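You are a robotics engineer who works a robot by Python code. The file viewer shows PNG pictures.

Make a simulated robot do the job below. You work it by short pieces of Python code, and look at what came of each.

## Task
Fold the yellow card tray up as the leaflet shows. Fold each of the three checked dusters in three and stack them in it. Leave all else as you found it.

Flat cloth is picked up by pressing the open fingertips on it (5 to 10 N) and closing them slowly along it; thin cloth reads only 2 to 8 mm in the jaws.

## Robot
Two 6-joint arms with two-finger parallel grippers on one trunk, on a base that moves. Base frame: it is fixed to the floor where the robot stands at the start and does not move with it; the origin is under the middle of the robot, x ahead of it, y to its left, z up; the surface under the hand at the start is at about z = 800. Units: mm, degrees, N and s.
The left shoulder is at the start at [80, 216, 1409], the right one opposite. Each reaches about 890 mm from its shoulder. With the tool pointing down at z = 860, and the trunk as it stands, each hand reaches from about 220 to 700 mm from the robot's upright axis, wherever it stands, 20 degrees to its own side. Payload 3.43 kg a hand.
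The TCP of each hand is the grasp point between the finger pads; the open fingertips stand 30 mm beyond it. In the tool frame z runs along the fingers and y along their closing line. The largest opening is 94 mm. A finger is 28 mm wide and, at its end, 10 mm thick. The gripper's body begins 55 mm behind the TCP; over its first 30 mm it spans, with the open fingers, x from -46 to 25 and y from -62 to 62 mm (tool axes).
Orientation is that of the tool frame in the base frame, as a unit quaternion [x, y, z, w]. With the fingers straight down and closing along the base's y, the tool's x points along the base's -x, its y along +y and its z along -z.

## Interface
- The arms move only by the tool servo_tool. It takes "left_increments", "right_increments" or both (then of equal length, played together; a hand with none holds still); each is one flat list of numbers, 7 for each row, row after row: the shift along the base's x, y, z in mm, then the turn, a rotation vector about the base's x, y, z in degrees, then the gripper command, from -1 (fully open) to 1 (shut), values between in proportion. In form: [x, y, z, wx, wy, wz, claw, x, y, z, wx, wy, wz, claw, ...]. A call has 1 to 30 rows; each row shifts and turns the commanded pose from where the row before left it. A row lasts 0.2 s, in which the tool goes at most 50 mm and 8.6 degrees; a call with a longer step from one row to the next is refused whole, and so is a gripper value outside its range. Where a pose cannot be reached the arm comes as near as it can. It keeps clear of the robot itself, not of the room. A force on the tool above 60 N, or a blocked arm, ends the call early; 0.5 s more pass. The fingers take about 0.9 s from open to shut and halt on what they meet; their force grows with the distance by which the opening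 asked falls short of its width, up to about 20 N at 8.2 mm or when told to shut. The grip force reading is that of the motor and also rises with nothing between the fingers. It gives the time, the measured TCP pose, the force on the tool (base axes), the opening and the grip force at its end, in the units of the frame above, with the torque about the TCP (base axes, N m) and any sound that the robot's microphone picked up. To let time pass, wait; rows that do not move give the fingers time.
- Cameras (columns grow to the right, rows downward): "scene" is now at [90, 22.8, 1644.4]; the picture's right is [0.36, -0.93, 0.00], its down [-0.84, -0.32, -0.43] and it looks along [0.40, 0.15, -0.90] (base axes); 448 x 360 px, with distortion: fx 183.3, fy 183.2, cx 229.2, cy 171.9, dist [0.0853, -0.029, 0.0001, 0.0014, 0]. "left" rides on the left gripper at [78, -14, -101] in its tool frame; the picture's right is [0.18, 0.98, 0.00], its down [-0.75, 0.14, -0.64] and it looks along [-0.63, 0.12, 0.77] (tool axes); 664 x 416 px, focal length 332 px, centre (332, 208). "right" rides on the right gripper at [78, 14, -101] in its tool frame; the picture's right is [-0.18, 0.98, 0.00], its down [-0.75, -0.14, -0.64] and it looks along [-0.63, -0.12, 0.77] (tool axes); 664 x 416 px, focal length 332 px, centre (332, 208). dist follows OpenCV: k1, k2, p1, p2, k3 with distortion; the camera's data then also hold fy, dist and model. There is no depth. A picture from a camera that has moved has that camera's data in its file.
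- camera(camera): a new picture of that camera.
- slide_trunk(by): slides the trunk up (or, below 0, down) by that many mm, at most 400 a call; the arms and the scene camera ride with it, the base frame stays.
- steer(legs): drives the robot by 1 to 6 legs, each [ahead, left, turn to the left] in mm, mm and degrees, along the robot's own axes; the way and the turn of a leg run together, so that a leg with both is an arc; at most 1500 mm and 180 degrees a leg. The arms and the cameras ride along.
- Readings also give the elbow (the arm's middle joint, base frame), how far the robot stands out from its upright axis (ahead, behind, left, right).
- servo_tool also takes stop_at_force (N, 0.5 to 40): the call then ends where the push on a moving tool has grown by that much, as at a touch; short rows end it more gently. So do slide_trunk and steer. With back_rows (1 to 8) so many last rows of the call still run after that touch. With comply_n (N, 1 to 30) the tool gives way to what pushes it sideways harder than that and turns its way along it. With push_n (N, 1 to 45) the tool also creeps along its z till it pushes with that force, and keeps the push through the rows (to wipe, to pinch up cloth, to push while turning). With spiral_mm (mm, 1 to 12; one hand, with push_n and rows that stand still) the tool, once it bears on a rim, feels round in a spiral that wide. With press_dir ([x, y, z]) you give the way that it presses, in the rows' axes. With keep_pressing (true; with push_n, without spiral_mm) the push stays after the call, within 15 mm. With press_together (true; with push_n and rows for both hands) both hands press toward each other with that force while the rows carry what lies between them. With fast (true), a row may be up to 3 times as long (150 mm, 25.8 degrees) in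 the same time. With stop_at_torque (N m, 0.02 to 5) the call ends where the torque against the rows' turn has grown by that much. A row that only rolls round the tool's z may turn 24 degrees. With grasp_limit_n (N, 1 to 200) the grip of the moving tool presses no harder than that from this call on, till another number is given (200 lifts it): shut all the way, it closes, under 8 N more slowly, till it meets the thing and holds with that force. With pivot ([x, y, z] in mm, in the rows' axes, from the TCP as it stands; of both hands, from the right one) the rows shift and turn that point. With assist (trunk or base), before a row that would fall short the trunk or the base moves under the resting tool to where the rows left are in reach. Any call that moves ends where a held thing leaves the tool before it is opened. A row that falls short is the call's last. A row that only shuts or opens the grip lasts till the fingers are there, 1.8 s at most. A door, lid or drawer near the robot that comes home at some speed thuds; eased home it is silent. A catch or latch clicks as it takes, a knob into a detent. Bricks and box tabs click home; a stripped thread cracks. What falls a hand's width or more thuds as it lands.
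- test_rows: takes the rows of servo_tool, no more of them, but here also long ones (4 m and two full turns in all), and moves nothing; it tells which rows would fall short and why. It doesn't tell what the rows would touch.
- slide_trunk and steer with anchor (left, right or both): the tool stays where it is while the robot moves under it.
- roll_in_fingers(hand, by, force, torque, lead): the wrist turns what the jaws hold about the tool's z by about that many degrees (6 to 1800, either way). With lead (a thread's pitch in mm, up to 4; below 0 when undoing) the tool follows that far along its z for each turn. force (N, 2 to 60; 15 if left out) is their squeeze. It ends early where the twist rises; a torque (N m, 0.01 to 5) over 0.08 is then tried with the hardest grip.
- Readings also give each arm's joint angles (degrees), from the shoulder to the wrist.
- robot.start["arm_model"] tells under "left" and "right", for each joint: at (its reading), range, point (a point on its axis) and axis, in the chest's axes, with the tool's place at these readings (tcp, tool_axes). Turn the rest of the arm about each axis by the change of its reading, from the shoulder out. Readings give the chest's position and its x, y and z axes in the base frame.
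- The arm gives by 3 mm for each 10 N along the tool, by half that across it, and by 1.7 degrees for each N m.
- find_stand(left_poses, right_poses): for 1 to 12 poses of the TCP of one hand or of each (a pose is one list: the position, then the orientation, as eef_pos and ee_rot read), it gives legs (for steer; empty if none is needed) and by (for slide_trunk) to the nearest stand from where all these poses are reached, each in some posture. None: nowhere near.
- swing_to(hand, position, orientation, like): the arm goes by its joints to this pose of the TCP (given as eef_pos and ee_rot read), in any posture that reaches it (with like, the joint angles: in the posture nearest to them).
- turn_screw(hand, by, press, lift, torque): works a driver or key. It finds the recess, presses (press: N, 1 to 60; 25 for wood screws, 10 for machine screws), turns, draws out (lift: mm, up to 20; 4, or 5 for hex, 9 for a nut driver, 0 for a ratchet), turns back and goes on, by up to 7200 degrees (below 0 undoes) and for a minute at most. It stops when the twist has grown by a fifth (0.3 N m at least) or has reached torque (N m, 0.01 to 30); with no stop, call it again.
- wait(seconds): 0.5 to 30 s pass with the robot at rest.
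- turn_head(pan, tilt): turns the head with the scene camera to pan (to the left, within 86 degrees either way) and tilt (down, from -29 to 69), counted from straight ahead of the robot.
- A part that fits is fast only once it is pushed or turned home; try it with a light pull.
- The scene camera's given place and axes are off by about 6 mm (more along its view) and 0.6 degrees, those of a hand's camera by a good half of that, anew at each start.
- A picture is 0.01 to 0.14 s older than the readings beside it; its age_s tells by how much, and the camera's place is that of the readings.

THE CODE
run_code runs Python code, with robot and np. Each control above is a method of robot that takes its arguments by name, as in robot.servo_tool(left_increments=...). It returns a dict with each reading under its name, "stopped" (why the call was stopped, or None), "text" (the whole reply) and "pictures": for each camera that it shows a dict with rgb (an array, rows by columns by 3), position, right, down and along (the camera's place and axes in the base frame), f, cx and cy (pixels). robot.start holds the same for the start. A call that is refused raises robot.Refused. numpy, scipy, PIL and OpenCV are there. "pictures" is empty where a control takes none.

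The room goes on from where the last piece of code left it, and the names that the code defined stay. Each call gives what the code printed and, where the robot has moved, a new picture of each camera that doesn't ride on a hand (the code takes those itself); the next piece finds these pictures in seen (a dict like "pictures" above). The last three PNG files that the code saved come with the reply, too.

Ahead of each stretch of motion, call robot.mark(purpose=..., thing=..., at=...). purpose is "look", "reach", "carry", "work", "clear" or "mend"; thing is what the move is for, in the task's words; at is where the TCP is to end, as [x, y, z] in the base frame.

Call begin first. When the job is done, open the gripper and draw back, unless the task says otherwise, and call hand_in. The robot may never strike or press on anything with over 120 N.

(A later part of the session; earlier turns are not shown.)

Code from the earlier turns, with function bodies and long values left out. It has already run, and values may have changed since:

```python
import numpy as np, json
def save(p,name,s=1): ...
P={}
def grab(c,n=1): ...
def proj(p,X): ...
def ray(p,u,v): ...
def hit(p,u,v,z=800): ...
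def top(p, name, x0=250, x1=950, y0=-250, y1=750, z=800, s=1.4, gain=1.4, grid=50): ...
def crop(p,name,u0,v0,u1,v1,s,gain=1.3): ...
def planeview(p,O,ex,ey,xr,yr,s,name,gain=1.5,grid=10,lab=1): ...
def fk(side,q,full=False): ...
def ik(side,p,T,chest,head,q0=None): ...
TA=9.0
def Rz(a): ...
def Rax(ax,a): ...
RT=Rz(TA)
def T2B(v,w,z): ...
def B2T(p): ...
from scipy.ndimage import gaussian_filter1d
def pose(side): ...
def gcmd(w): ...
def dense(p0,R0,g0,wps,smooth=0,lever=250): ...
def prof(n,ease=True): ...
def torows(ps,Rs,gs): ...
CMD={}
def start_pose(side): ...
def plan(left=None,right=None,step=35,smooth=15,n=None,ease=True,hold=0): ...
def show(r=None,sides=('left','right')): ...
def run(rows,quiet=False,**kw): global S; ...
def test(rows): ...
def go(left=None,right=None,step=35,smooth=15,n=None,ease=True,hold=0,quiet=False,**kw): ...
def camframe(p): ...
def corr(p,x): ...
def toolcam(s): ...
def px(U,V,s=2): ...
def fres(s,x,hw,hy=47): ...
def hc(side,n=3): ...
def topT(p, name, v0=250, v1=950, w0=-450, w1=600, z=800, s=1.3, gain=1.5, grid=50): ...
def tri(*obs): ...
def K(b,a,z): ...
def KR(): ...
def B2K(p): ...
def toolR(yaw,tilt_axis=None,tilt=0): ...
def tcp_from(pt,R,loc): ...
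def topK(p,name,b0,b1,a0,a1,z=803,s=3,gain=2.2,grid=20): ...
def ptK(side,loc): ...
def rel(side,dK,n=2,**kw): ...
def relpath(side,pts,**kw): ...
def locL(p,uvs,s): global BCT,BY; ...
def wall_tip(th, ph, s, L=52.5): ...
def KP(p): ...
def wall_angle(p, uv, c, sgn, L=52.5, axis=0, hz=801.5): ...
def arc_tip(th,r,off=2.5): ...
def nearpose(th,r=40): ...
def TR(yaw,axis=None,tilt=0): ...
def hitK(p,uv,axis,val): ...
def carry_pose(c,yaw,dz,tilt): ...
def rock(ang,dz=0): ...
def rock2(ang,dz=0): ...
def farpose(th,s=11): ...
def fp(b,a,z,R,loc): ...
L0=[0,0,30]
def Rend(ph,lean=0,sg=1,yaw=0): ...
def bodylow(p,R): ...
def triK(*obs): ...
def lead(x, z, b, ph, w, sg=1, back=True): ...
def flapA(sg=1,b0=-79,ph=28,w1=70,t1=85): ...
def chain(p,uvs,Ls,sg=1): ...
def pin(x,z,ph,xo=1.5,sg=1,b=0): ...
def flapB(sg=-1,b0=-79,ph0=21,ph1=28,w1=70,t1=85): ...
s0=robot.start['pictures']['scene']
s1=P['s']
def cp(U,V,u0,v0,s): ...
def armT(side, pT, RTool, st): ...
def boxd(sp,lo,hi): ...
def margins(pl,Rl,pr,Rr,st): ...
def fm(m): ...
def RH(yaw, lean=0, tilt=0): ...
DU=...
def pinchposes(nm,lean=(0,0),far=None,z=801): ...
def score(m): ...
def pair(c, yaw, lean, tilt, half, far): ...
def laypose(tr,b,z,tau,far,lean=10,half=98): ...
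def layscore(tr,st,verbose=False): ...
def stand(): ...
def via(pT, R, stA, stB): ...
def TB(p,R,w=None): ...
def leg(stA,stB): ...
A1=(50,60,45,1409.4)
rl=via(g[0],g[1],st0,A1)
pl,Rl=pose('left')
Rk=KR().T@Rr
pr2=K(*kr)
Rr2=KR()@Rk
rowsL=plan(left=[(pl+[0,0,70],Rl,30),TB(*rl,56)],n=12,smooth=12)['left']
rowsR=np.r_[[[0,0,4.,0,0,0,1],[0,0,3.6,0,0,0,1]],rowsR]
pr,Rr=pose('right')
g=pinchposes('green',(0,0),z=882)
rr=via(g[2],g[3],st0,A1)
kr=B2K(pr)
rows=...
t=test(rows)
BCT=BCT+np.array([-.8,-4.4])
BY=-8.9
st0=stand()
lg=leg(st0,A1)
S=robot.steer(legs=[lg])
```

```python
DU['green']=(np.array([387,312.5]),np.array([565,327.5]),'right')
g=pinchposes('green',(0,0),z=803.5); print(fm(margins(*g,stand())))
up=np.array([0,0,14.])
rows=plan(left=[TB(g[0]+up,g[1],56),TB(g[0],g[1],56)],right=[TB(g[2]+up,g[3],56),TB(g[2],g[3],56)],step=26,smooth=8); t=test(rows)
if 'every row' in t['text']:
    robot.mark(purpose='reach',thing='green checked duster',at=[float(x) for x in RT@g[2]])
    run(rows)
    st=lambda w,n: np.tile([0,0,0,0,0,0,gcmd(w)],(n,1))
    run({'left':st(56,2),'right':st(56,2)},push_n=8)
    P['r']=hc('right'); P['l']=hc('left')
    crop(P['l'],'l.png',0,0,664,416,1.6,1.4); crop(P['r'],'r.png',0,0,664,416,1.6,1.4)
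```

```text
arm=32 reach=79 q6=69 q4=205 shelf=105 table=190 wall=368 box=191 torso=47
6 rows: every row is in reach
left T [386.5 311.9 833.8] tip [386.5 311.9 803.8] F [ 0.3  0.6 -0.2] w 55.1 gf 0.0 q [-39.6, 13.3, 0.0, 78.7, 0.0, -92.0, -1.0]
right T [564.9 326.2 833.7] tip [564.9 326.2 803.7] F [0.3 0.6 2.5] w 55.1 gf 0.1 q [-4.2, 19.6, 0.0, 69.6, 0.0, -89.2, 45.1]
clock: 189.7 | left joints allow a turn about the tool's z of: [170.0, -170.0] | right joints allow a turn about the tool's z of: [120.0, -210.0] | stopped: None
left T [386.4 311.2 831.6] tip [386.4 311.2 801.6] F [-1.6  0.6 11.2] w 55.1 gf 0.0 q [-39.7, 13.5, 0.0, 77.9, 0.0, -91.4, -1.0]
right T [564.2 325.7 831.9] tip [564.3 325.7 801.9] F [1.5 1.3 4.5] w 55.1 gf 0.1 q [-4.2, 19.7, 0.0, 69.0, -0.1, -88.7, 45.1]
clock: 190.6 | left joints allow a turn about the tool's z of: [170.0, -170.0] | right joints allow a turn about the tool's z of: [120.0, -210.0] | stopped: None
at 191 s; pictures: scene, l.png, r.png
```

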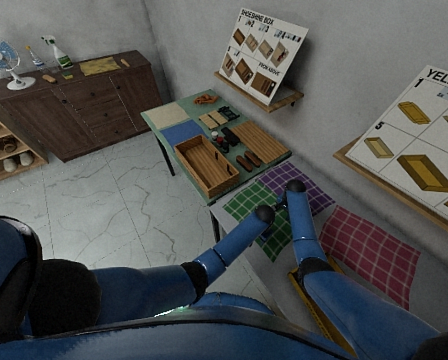

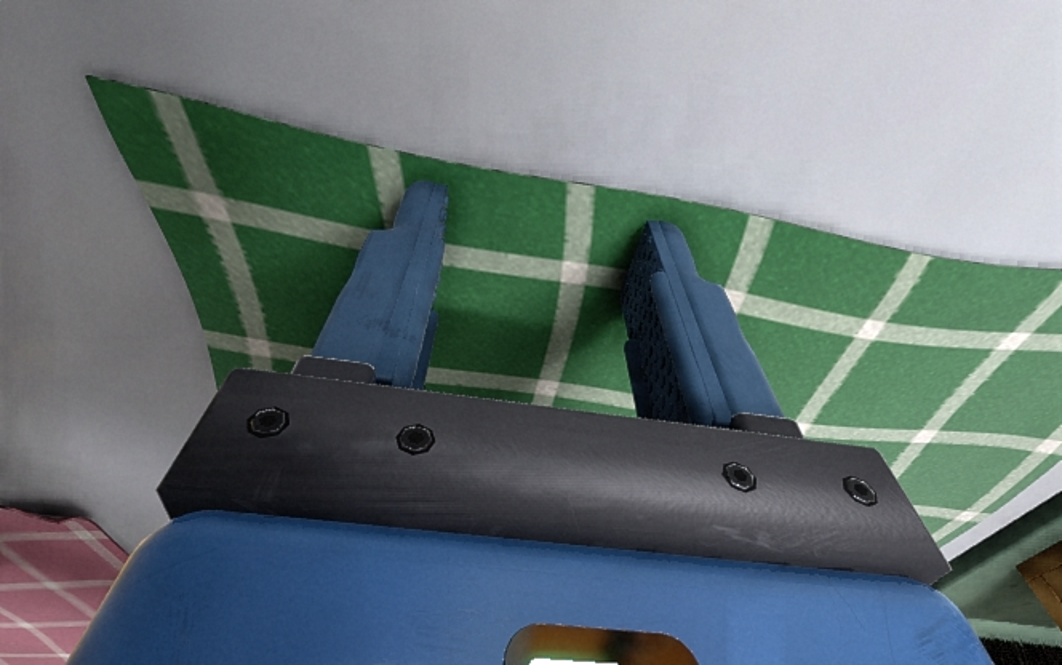

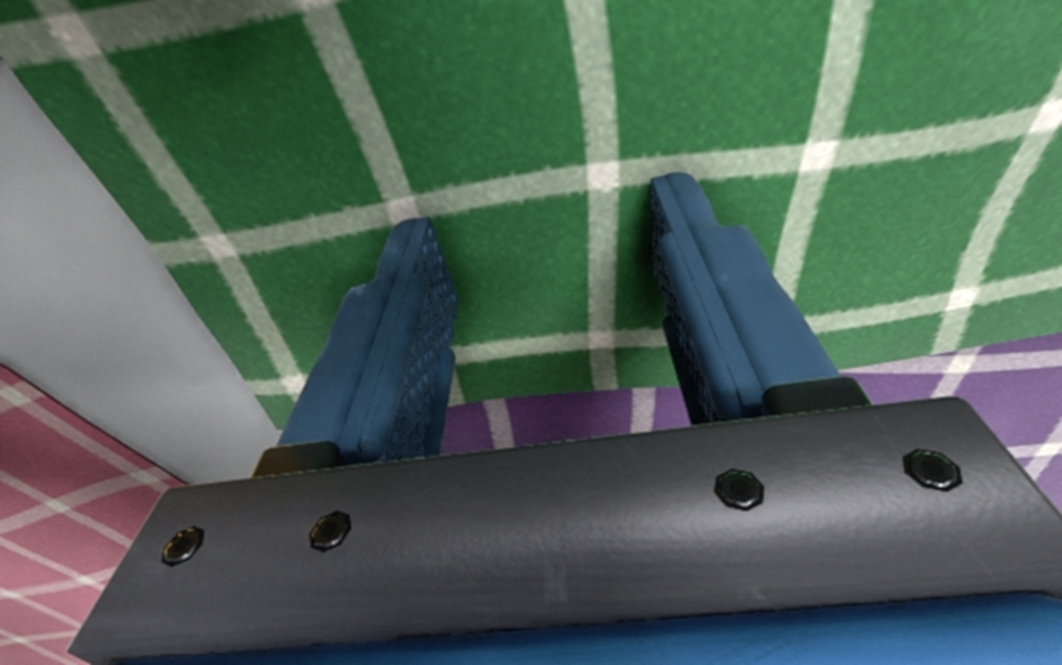

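```python
robot.mark(purpose='work',thing='green checked duster (pinch up its third line)',at=[float(x) for x in RT@g[2]])
run({'left':np.array([[0,0,1.2,0,0,0,gcmd(56)]]),'right':np.array([[0,0,-2.4,0,0,0,gcmd(56)]])})
fl,fr=S['left_wrist_force'][2],S['right_wrist_force'][2]
def closerows(w0,ws=None):
    ws=ws or list(np.arange(w0-6,12,-6))+[0,0]
    return np.array([[0,0,0,0,0,0,gcmd(w)] for w in ws])
if 5<fl<12 and 6.5<fr<13.5:
    run({'left':closerows(56),'right':closerows(56)})
P['r']=hc('right'); P['l']=hc('left')
crop(P['l'],'l.png',0,0,664,416,1.6,1.4); crop(P['r'],'r.png',0,0,664,416,1.6,1.4)
```

```text
left T [386.3 311.1 831.7] tip [386.3 311.1 801.7] F [-0.7  1.   7.7] w 55.1 gf 0.1 q [-39.7, 13.5, 0.0, 77.9, 0.0, -91.5, -1.0]
right T [564.2 325.8 831.6] tip [564.3 325.8 801.6] F [0.8 1.  9.3] w 55.1 gf 0.0 q [-4.3, 19.7, 0.0, 68.9, -0.2, -88.6, 45.2]
clock: 190.9 | left joints allow a turn about the tool's z of: [170.0, -170.0] | right joints allow a turn about the tool's z of: [120.0, -210.0] | stopped: None
left T [386.6 310.7 831.8] tip [386.7 310.7 801.8] F [0.  0.2 5.6] w 4.7 gf 2.6 q [-39.8, 13.3, 0.0, 78.2, -0.1, -91.3, -1.0]
right T [563.8 326.  831.9] tip [564.1 326.  801.9] F [ 0.1 -0.8  8.3] w 7.6 gf 18.5 q [-4.4, 19.5, 0.0, 69.3, -0.3, -88.5, 44.9]
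clock: 199.3 | left joints allow a turn about the tool's z of: [170.0, -170.0] | right joints allow a turn about the tool's z of: [120.0, -210.0] | stopped: None
at 199 s; pictures: scene, l.png, r.png
```

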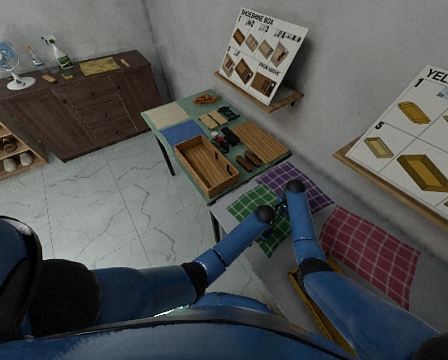

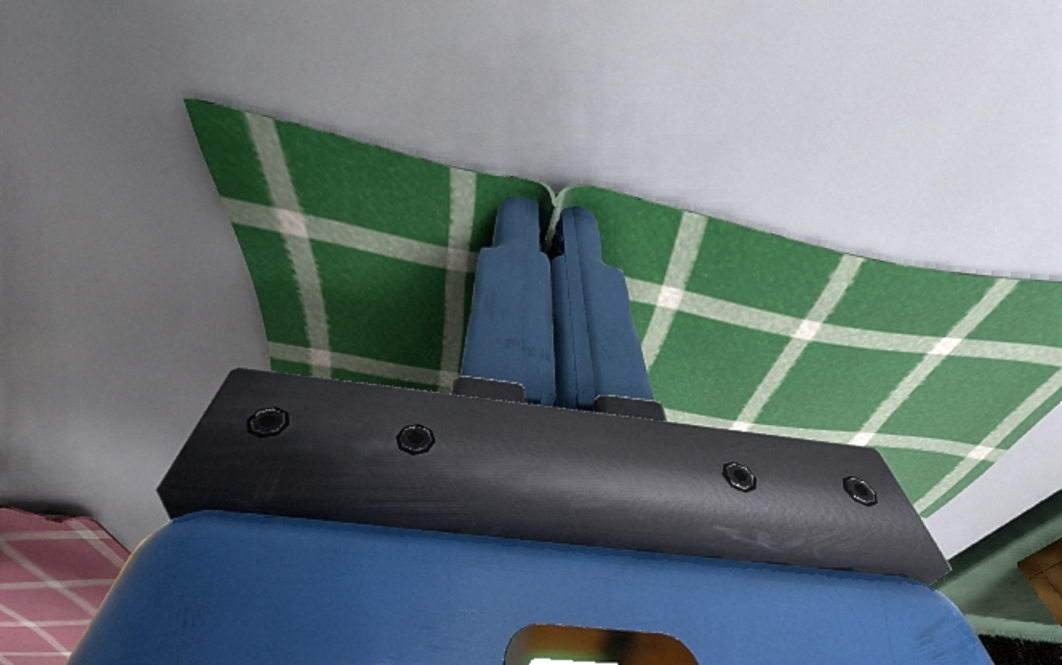

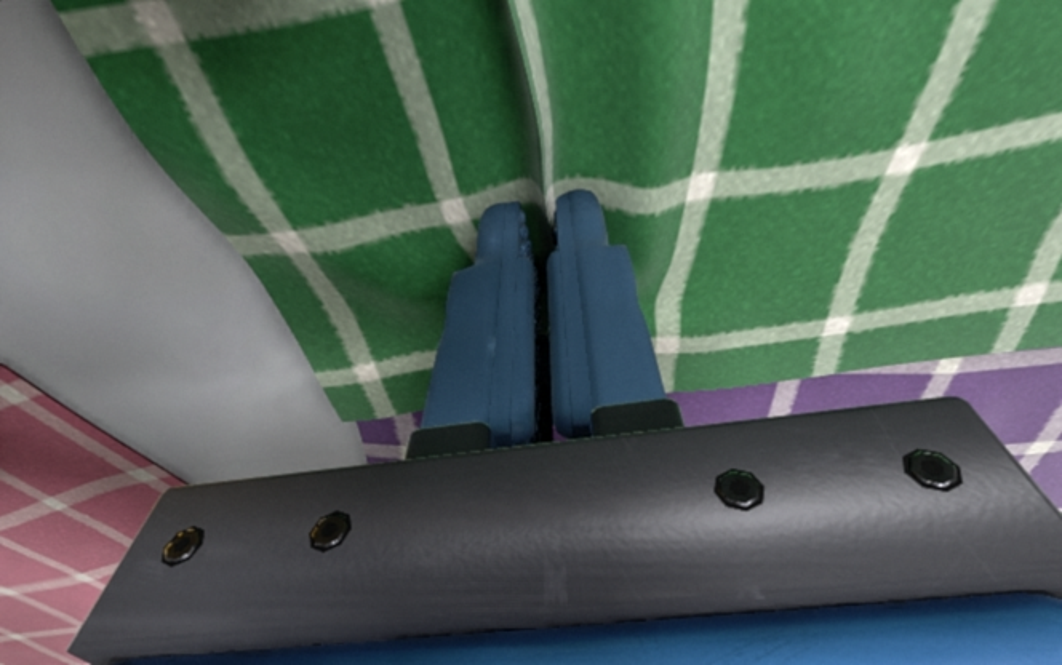

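```python
r=robot.camera(camera='left'); print({k:r[k] for k in r if 'grip' in k or k=='clock'})
crop(P['l'],'l.png',280,90,410,190,8,1.6); crop(P['r'],'r.png',270,0,410,170,6,1.6)
STB=(55,180,-23,1500)
tr=(BCT[0],BCT[1],BY)
for b,z,tau in [(-60,1070,35),(-60,1070,30),(65,915,20),(-40,812,20)]:
    print(b,z,tau,fm(margins(*laypose(tr,b,z,tau,'right',0,89),STB)))
for stb in [(-20,100,-15,1500),(-40,60,-12,1500),(-60,40,-9,1409),(-20,100,-15,1409)]:
  print(stb)
  for b,z,tau in [(-60,1070,35),(65,915,20),(-40,812,20)]:
    print('  ',b,z,tau,fm(margins(*laypose(tr,b,z,tau,'right',0,89),stb)))
```

```text
{}
-60 1070 35 arm=31 reach=313 q6=35 q4=26 shelf=268 table=286 wall=260 box=283 torso=7
-60 1070 30 arm=31 reach=315 q6=25 q4=28 shelf=259 table=286 wall=259 box=290 torso=12
65 915 20 arm=31 reach=150 q6=102 q4=166 shelf=158 table=261 wall=236 box=324 torso=36
-40 812 20 arm=31 reach=117 q6=143 q4=180 shelf=301 table=185 wall=252 box=298 torso=28
(-20, 100, -15, 1500)
   -60 1070 35 arm=31 reach=323 q6=66 q4=41 shelf=268 table=315 wall=231 box=361 torso=33
   65 915 20 arm=31 reach=125 q6=115 q4=185 shelf=158 table=272 wall=236 box=391 torso=37
   -40 812 20 arm=31 reach=112 q6=159 q4=196 shelf=301 table=185 wall=237 box=371 torso=32
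(-40, 60, -12, 1500)
   -60 1070 35 arm=31 reach=327 q6=75 q4=48 shelf=268 table=329 wall=189 box=403 torso=33
   65 915 20 arm=31 reach=117 q6=119 q4=189 shelf=158 table=277 wall=201 box=420 torso=36
   -40 812 20 arm=31 reach=109 q6=164 q4=201 shelf=301 table=185 wall=200 box=402 torso=32
(-60, 40, -9, 1409)
   -60 1070 35 arm=31 reach=369 q6=25 q4=23 shelf=268 table=254 wall=184 box=398 torso=30
   65 915 20 arm=31 reach=161 q6=76 q4=157 shelf=158 table=210 wall=185 box=401 torso=38
   -40 812 20 arm=31 reach=172 q6=117 q4=150 shelf=301 table=185 wall=182 box=393 torso=32
(-20, 100, -15, 1409)
   -60 1070 35 arm=31 reach=376 q6=13 q4=9 shelf=268 table=233 wall=237 box=338 torso=31
   65 915 20 arm=31 reach=180 q6=68 q4=141 shelf=158 table=198 wall=236 box=351 torso=37
   -40 812 20 arm=31 reach=184 q6=110 q4=138 shelf=301 table=185 wall=237 box=327 torso=32
at 199 s; pictures: l.png, r.png
```

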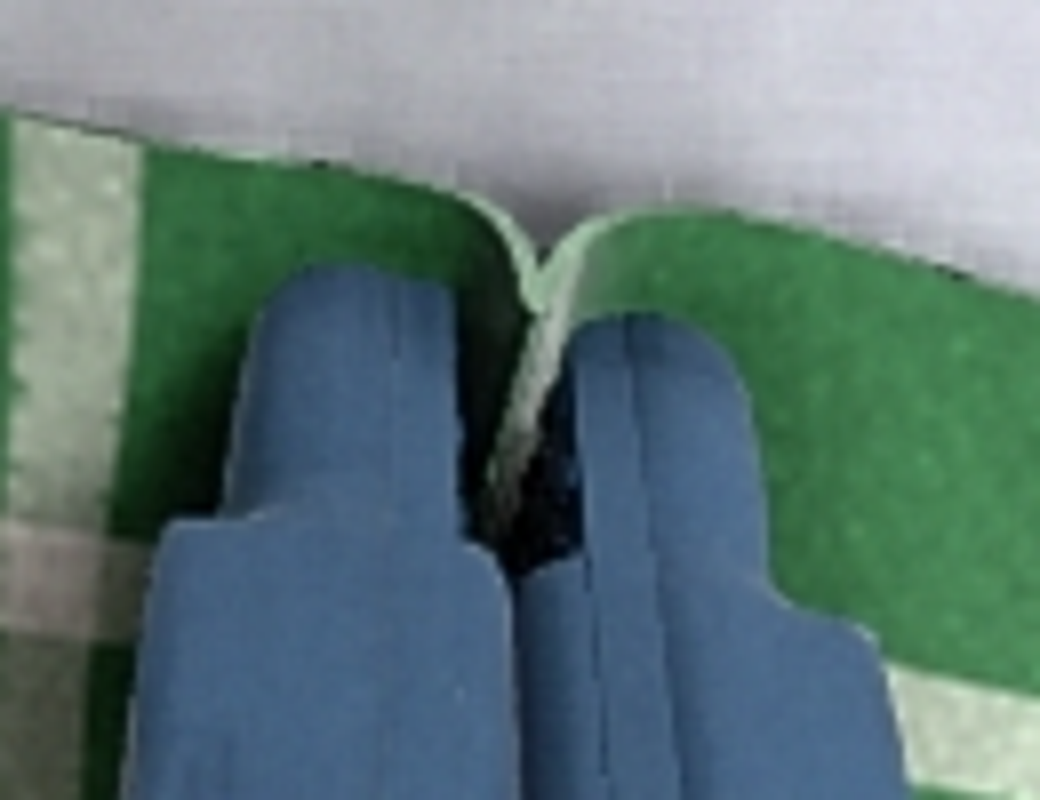

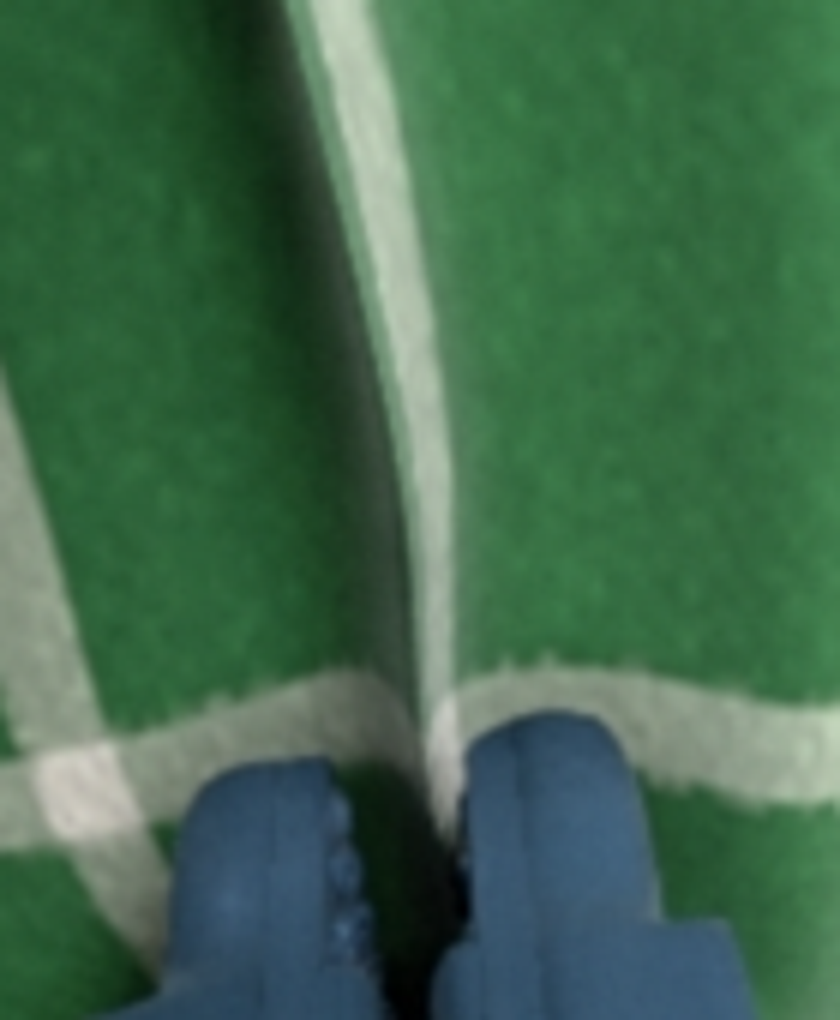

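```python
robot.mark(purpose='carry',thing='green checked duster (lift it by its third line)',at=[float(x) for x in pose('right')[0]+[0,0,88]])
S=robot.slide_trunk(by=90); show(); print(np.round(stand(),1))
P['r']=hc('right'); P['l']=hc('left'); P['s']=grab('scene',6)
crop(P['l'],'l.png',0,0,664,416,1.6,1.4); crop(P['r'],'r.png',0,0,664,416,1.6,1.4); crop(P['s'],'s.png',200,130,370,280,6,1.6)
```

```text
left T [386.9 311.4 918.5] tip [387.1 311.5 888.5] F [ 0.2 -1.3  0.4] w 2.5 gf 19.5 q [-39.8, 13.3, 0.0, 77.9, -0.1, -90.8, -1.0]
right T [564.7 326.2 918.2] tip [564.9 326.2 888.2] F [ 0.6 -0.9  0.2] w 2.5 gf 8.5 q [-4.3, 19.6, 0.0, 68.6, -0.2, -88.1, 44.9]
clock: 200.9 | stopped: None
[  48.6   59.2   45.5 1498.8]
at 201 s; pictures: scene, l.png, r.png, s.png
```

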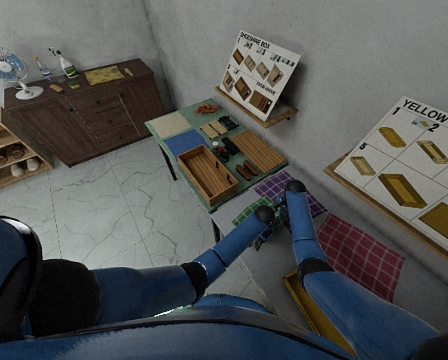

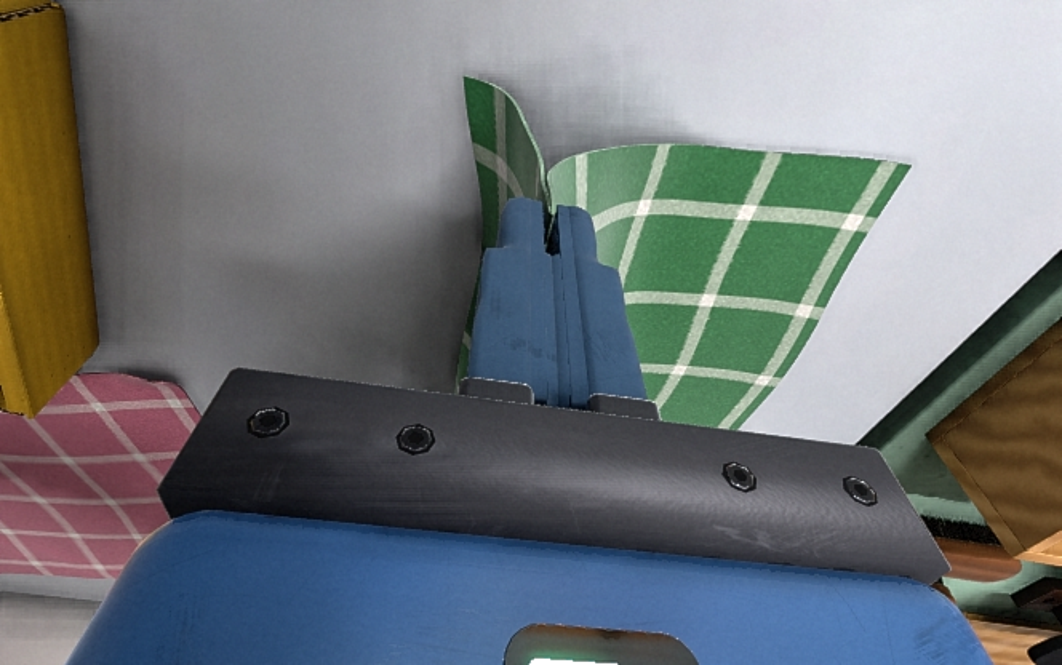

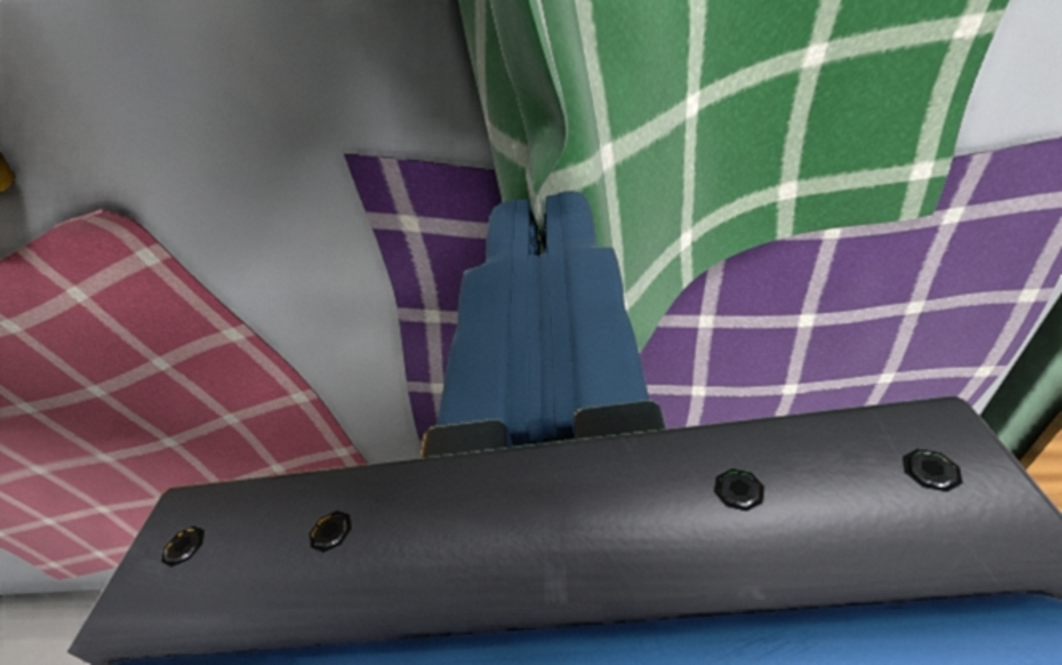

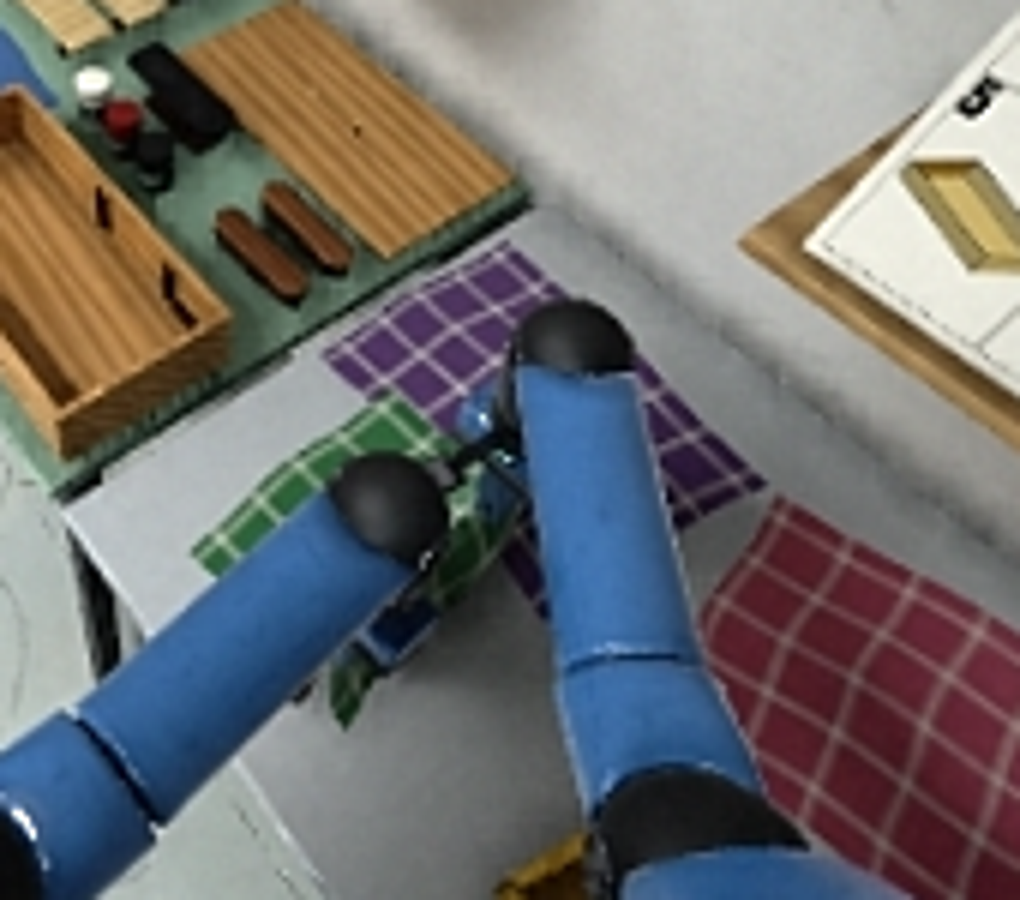

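```python
P['gl90']=P['l']; P['gr90']=P['r']
def curpair(far,lean=0):
    near='left' if far=='right' else 'right'
    tp={}
    for s in (near,far):
        p,R=pose(s); tp[s]=(B2T(p+30*R[:,2]),RT.T@R)
    d=tp[far][0]-tp[near][0]; yaw=np.degrees(np.arctan2(d[1],d[0]))
    z=Rz(-yaw)@(tp[far][1][:,2]+tp[near][1][:,2]); tilt=np.degrees(np.arctan2(z[1],-z[2]))
    return np.r_[(tp[far][0]+tp[near][0])/2,yaw,tilt,np.linalg.norm(d)/2,lean]
def keypair(k,far): return pair(k[:3],k[3],k[6],k[4],k[5],far)
def pairpath(keys,far,step=25,smooth=15,n=None,ease=True,k0=None):
    k0=curpair(far,keys[0][6]) if k0 is None else k0
    Ks=np.array([k0]+[np.array(k,float) for k in keys]); L=[0]
    for a,b in zip(Ks[:-1],Ks[1:]):
        A=keypair(a,far);B=keypair(b,far)
        L.append(L[-1]+max(np.linalg.norm(A[0]-B[0]),np.linalg.norm(A[2]-B[2]),4.3*np.linalg.norm((b-a)[[3,4,6]]),1e-3))
    L=np.array(L); s=np.linspace(0,L[-1],801); D=np.stack([np.interp(s,L,Ks[:,j]) for j in range(7)],1)
    if smooth>0:
        ext=np.concatenate([2*D[0]-D[:0:-1],D,2*D[-1]-D[-2::-1]]); D=gaussian_filter1d(ext,min(smooth/L[-1]*800,200),axis=0)[800:1601]
    if n is None: n=int(np.ceil(L[-1]/step))+(2 if ease else 0)
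    return D[np.round(prof(n,ease)*800).astype(int)]
def pairrows(D,far,widths=None):
    ps=[keypair(k,far) for k in D]; G=np.zeros(len(D)) if widths is None else widths
    return {'left':torows([RT@a[0] for a in ps],[RT@a[1] for a in ps],G),'right':torows([RT@a[2] for a in ps],[RT@a[3] for a in ps],G)}
def pathmargin(D,far,st):
    ms=[margins(*keypair(k,far),st) for k in D]; return {k:min(m[k] for m in ms) for k in ms[0]}
def laykey(b,z,tau,far,half,lean=0,a=0):
    s=1 if far=='right' else -1
    return np.r_[np.r_[BCT,0]+Rz(BY)@np.array([b,a,z]),BY-90*s,tau*s,half,lean]
def viakey(k,stA,stB):
    k=k.copy(); k[:3]=via(k[:3],np.eye(3),stA,stB)[0]; k[3]+=stA[2]-stB[2]; return k
k0=curpair('right'); print(np.round(k0,1))
st=stand(); STC=(10,110,-16,st[3])
HALF=k0[5]+2; AOFF=+18.5
k1=laykey(-55,1075,33,'right',HALF,0,AOFF); kc=viakey(k1,st,STC); print(np.round(kc,1))
km=(k0+kc)/2; km[2]=k0[2]+.58*(kc[2]-k0[2]); km[5]=HALF
D=pairpath([km,kc],'right',step=24); print(fm(pathmargin(D,'right',st))); print(fm(margins(*keypair(k1,'right'),STC)))
rows=pairrows(D,'right'); t=test(rows); print(leg(st,STC))
```

```text
[476.  318.8 888.4   4.7   0.   89.2   0. ]
[ 345.8  339.  1075.   -37.4   33.    91.2    0. ]
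arm=31 reach=75 q6=29 q4=32 shelf=64 table=272 wall=276 box=211 torso=26
arm=35 reach=345 q6=54 q4=32 shelf=256 table=308 wall=239 box=336 torso=33
13 rows: every row is in reach
[-25.58824466250111, 61.83266792117895, -61.478973504161544]
at 202 s; pictures: scene
```

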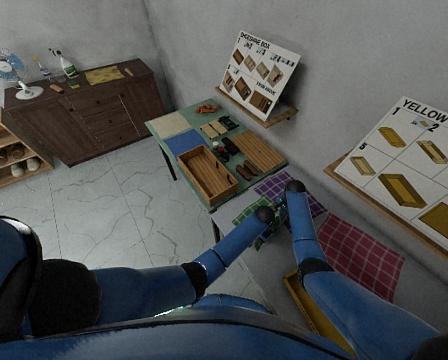

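```python
robot.mark(purpose='carry',thing='green checked duster (to the tray)',at=[float(x) for x in RT@keypair(k1,'right')[2]])
run(rows)
if not S['stopped'] and min(S['left_grip_width'],S['right_grip_width'])>0.8:
    S=robot.steer(legs=[leg(stand(),STC)]); show(); print(np.round(stand(),1), np.round(curpair('right'),1), np.round(k1,1))
P['r']=hc('right'); P['l']=hc('left'); P['s']=grab('scene',6)
crop(P['l'],'l.png',0,0,664,416,1.6,1.4); crop(P['r'],'r.png',0,0,664,416,1.6,1.4); crop(P['s'],'s.png',170,130,360,290,6,1.6)
```

```text
left T [ 262.7  381.2 1101.2] tip [ 272.7  394.3 1076.1] F [ 0.3 -0.7 -1.2] w 2.5 gf 20.3 q [-39.7, -12.9, 0.0, 134.6, -23.7, -96.9, -51.1]
right T [ 407.4  270.4 1100.8] tip [ 417.4  283.5 1075.7] F [ 1.4 -0.  -0.1] w 2.5 gf 8.5 q [-23.9, -15.3, 0.0, 136.5, -9.1, -89.2, 104.2]
clock: 205.0 | left joints allow a turn about the tool's z of: [120.0, -220.0] | right joints allow a turn about the tool's z of: [60.0, -270.0] | stopped: None
left T [ 394.6   65.7 1101. ] tip [ 410.8   62.7 1075.9] F [-0.3 -1.1 -0.4] w 2.5 gf 19.7 q [-39.7, -12.8, 0.0, 134.5, -23.7, -96.9, -51.0]
right T [ 362.4 -113.5 1100.7] tip [ 378.6 -116.4 1075.6] F [-0.3 -0.4 -0.3] w 2.5 gf 8.4 q [-23.8, -15.2, 0.0, 136.5, -8.9, -89.2, 104.1]
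clock: 208.2 | stopped: None
[  10.3  109.5  -17.4 1498.8] [ 394.7  -26.8 1075.7 -100.2   33.2   91.     0. ] [ 397.7  -17.6 1075.   -98.9   33.    91.2    0. ]
at 208 s; pictures: scene, l.png, r.png, s.png
```

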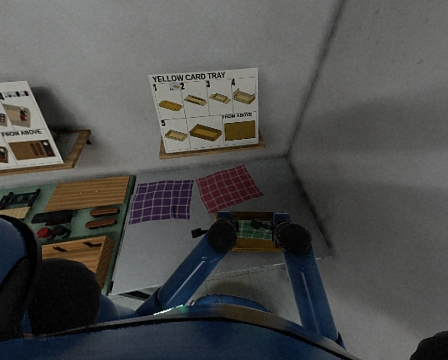

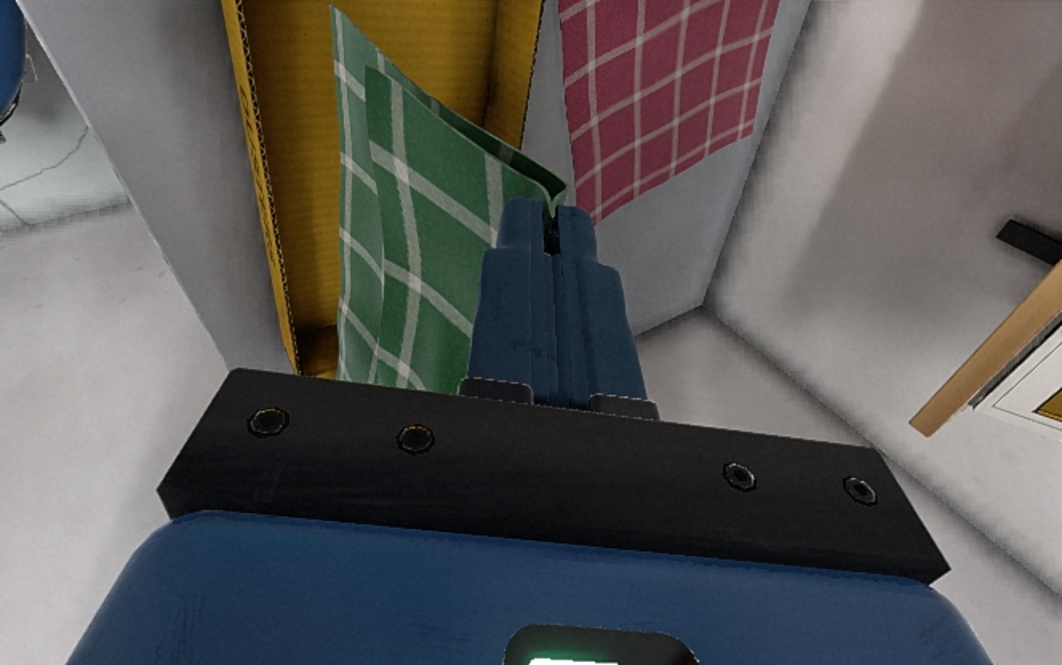

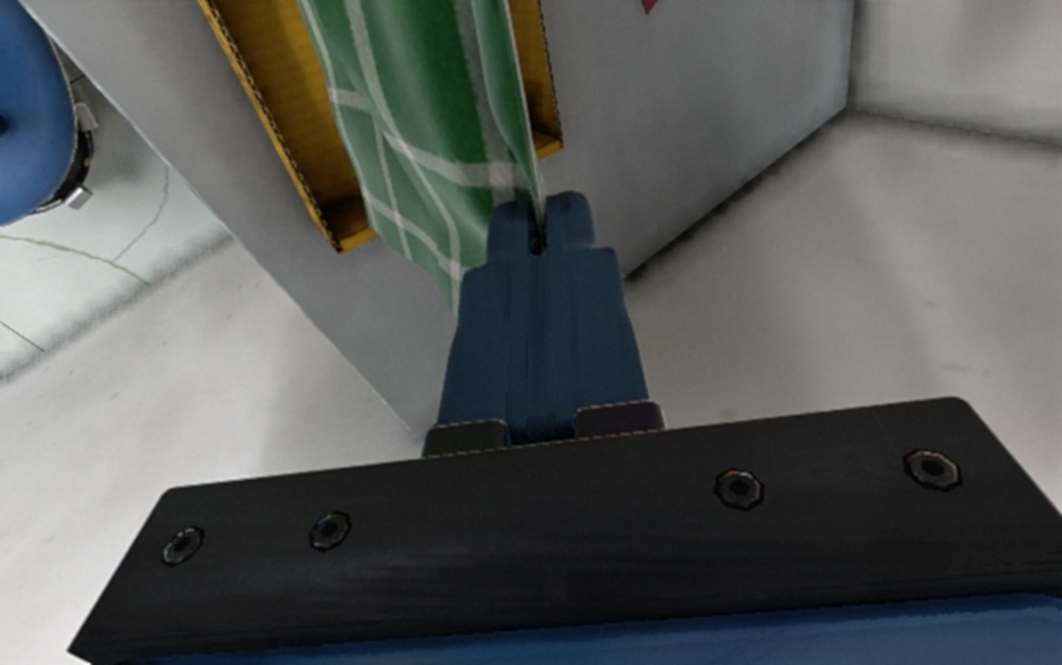

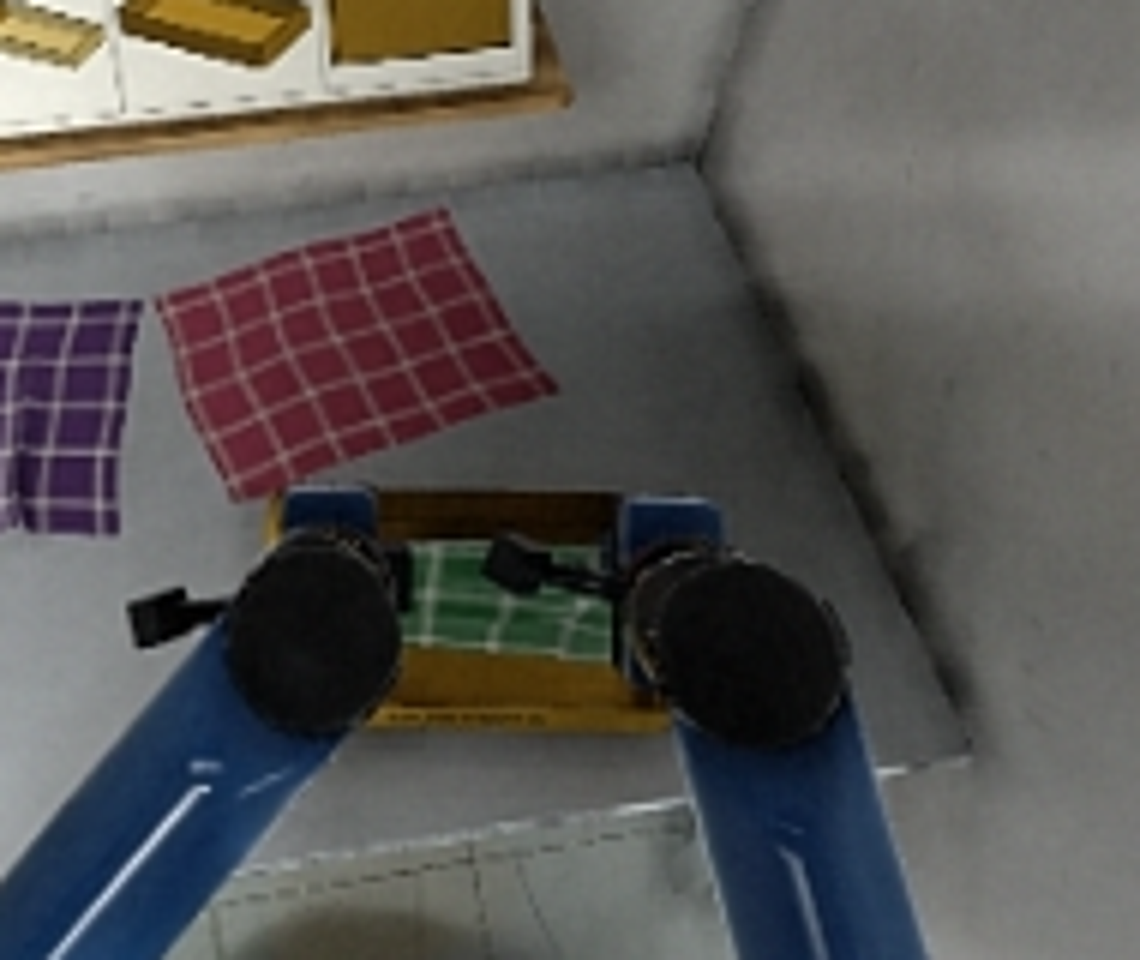

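```python
tl=ptK('left',L0); trr=ptK('right',L0); print(np.round(tl,1),np.round(trr,1))
for nm,uv in [('long corner',(332,5)),('short corner',(368,65)),('apex',(553,215)),('short edge l1',(395,78)),('short edge l2',(490,150))]:
    print(nm,[hitK(P['l'],px(*uv,1.6),1,tl[1]+d).tolist() for d in (15,21,27)])
# side view of the cloth's left edge
def sideK(p,name,a,b0=-110,b1=110,z0=790,z1=1100,s=3,gain=1.6):
    return planeview(p,K(0,a,0),KR()[:,0],np.array([0,0,1.]),(b0,b1),(z0,z1),s,name,gain,20)
sideK(P['l'],'l.png',tl[1]+21)
# the earlier L-shaped drape
u=Rz(4.7)@np.array([1.,0,0]); o=np.array([387,311.5,0])-21*u
planeview(P['gl90'],RT@o,RT@Rz(4.7)@np.array([0,1.,0]),np.array([0,0,1.]),(-80,200),(780,920),4,'d.png',1.4,20)
print('shelf corner',tri((P['l'],px(928,436,1.6)),(s1,cp(968,348,185,85,8))),tri((P['l'],px(928,436,1.6)),(s0,cp(1079,416,175,40,8))))
topT(P['s'],'s.png',520,920,-250,600,801,1.6,1.6)
```

```text
[ -54.5   99.9 1075.9] [ -58.6  -82.  1075.6]
long corner [[-47.3, 114.9, 862.8], [-55.5, 120.9, 890.5], [-63.6, 126.9, 918.1]]
short corner [[-62.4, 114.9, 956.5], [-69.3, 120.9, 976.0], [-76.1, 126.9, 995.5]]
apex [[-56.0, 114.9, 1080.0], [-63.4, 120.9, 1088.7], [-70.8, 126.9, 1097.4]]
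short edge l1 [[-57.3, 114.9, 971.7], [-64.6, 120.9, 989.9], [-71.9, 126.9, 1008.0]]
short edge l2 [[-52.6, 114.9, 1038.8], [-60.3, 120.9, 1051.1], [-68.0, 126.9, 1063.4]]
shelf corner (array([ 698.1, -159.2, 1155.7]), 5.6) (array([ 697.3, -157.8, 1156.1]), 5.02)
at 208 s; pictures: l.png, d.png, s.png
```

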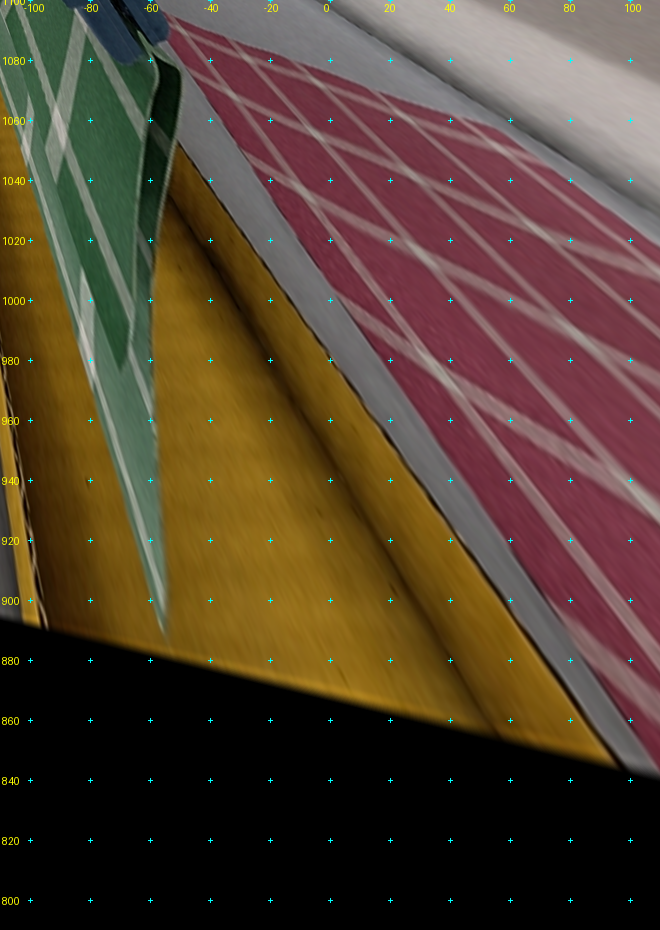

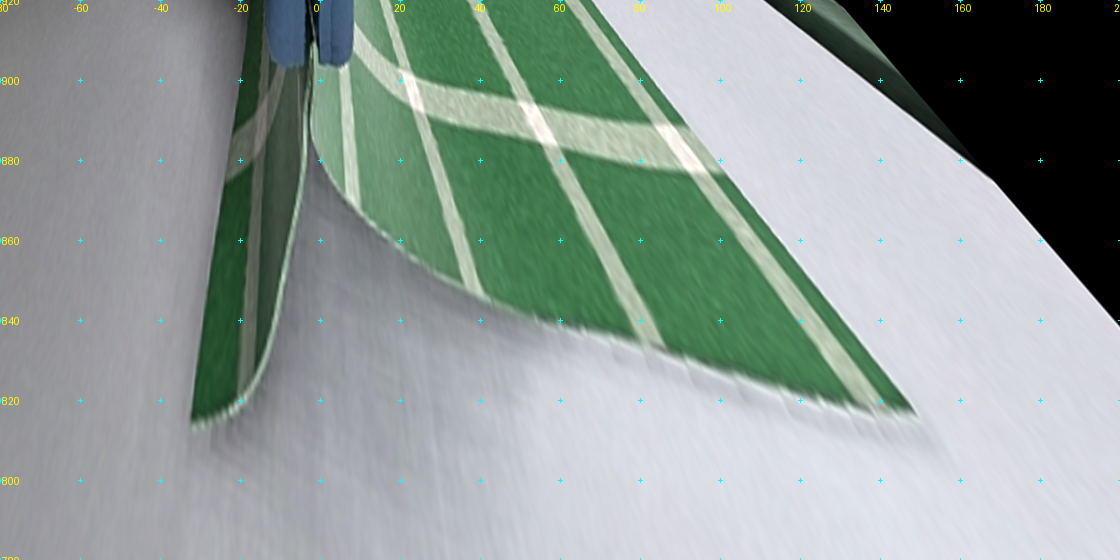

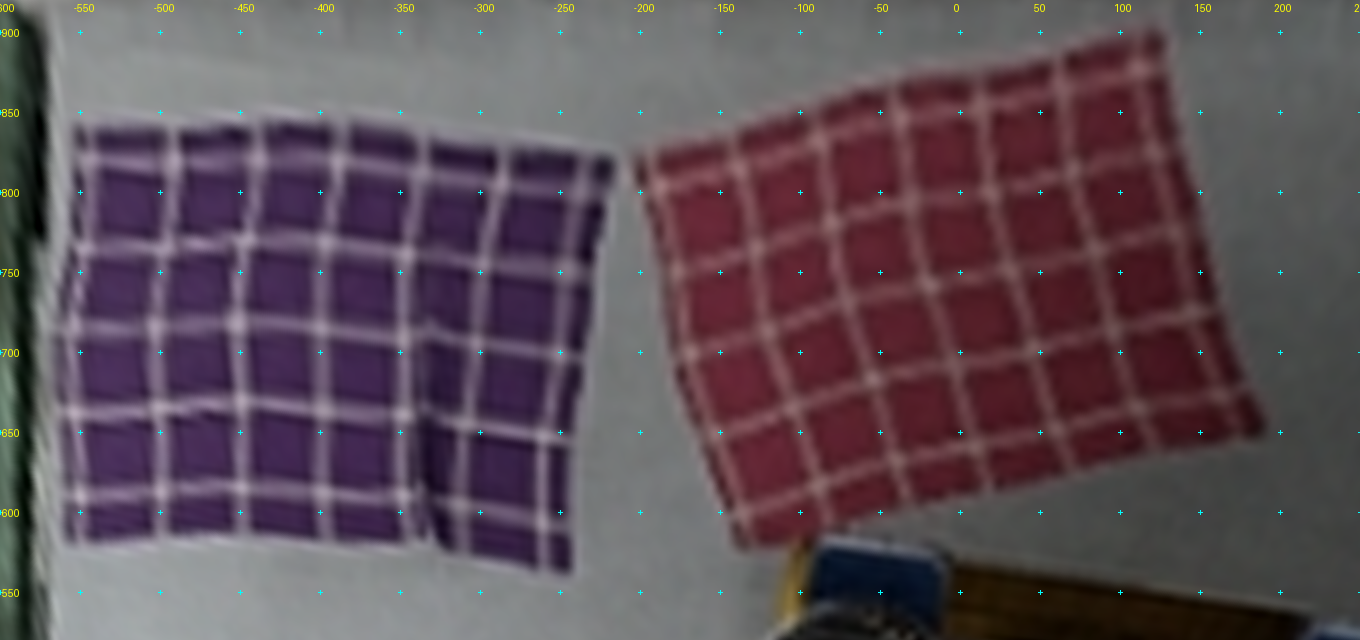

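```python
LK=lambda b,z,tau: laykey(b,z,tau,'right',HALF,0,AOFF)
D=pairpath([LK(-53,1024,29),LK(-42,1005,28),LK(4,963,25),LK(58,910,22)],'right',step=15,smooth=4)
print(fm(pathmargin(D,'right',stand()))); rows=pairrows(D,'right'); t=test(rows)
if 'every row' in t['text']:
    robot.mark(purpose='work',thing='green checked duster (lay its first third in the tray)',at=[float(x) for x in RT@keypair(D[-1],'right')[2]])
    run(rows)
    P['r']=hc('right'); P['l']=hc('left'); P['s']=grab('scene',6)
    crop(P['l'],'l.png',0,0,664,416,1.6,1.6); crop(P['r'],'r.png',0,0,664,416,1.6,1.6); topK(P['s'],'s.png',-130,150,-200,200,804,3,2.0)
```

```text
arm=35 reach=144 q6=54 q4=32 shelf=167 table=263 wall=239 box=335 torso=32
17 rows: every row is in reach
left T [512.4  56.8 937.7] tip [523.6  55.  909.9] F [-2.9 -1.8  0.2] w 2.5 gf 20.4 q [-20.6, 0.7, 0.0, 94.2, -10.7, -75.5, -59.8]
right T [ 484.3 -123.3  938. ] tip [ 495.5 -124.9  910.2] F [-1.5  1.3  0.5] w 2.5 gf 8.0 q [-18.6, 4.6, 0.0, 89.8, -3.8, -72.5, 100.5]
clock: 212.7 | left joints allow a turn about the tool's z of: [110.0, -230.0] | right joints allow a turn about the tool's z of: [70.0, -270.0] | stopped: None
at 213 s; pictures: scene, l.png, r.png, s.png
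```

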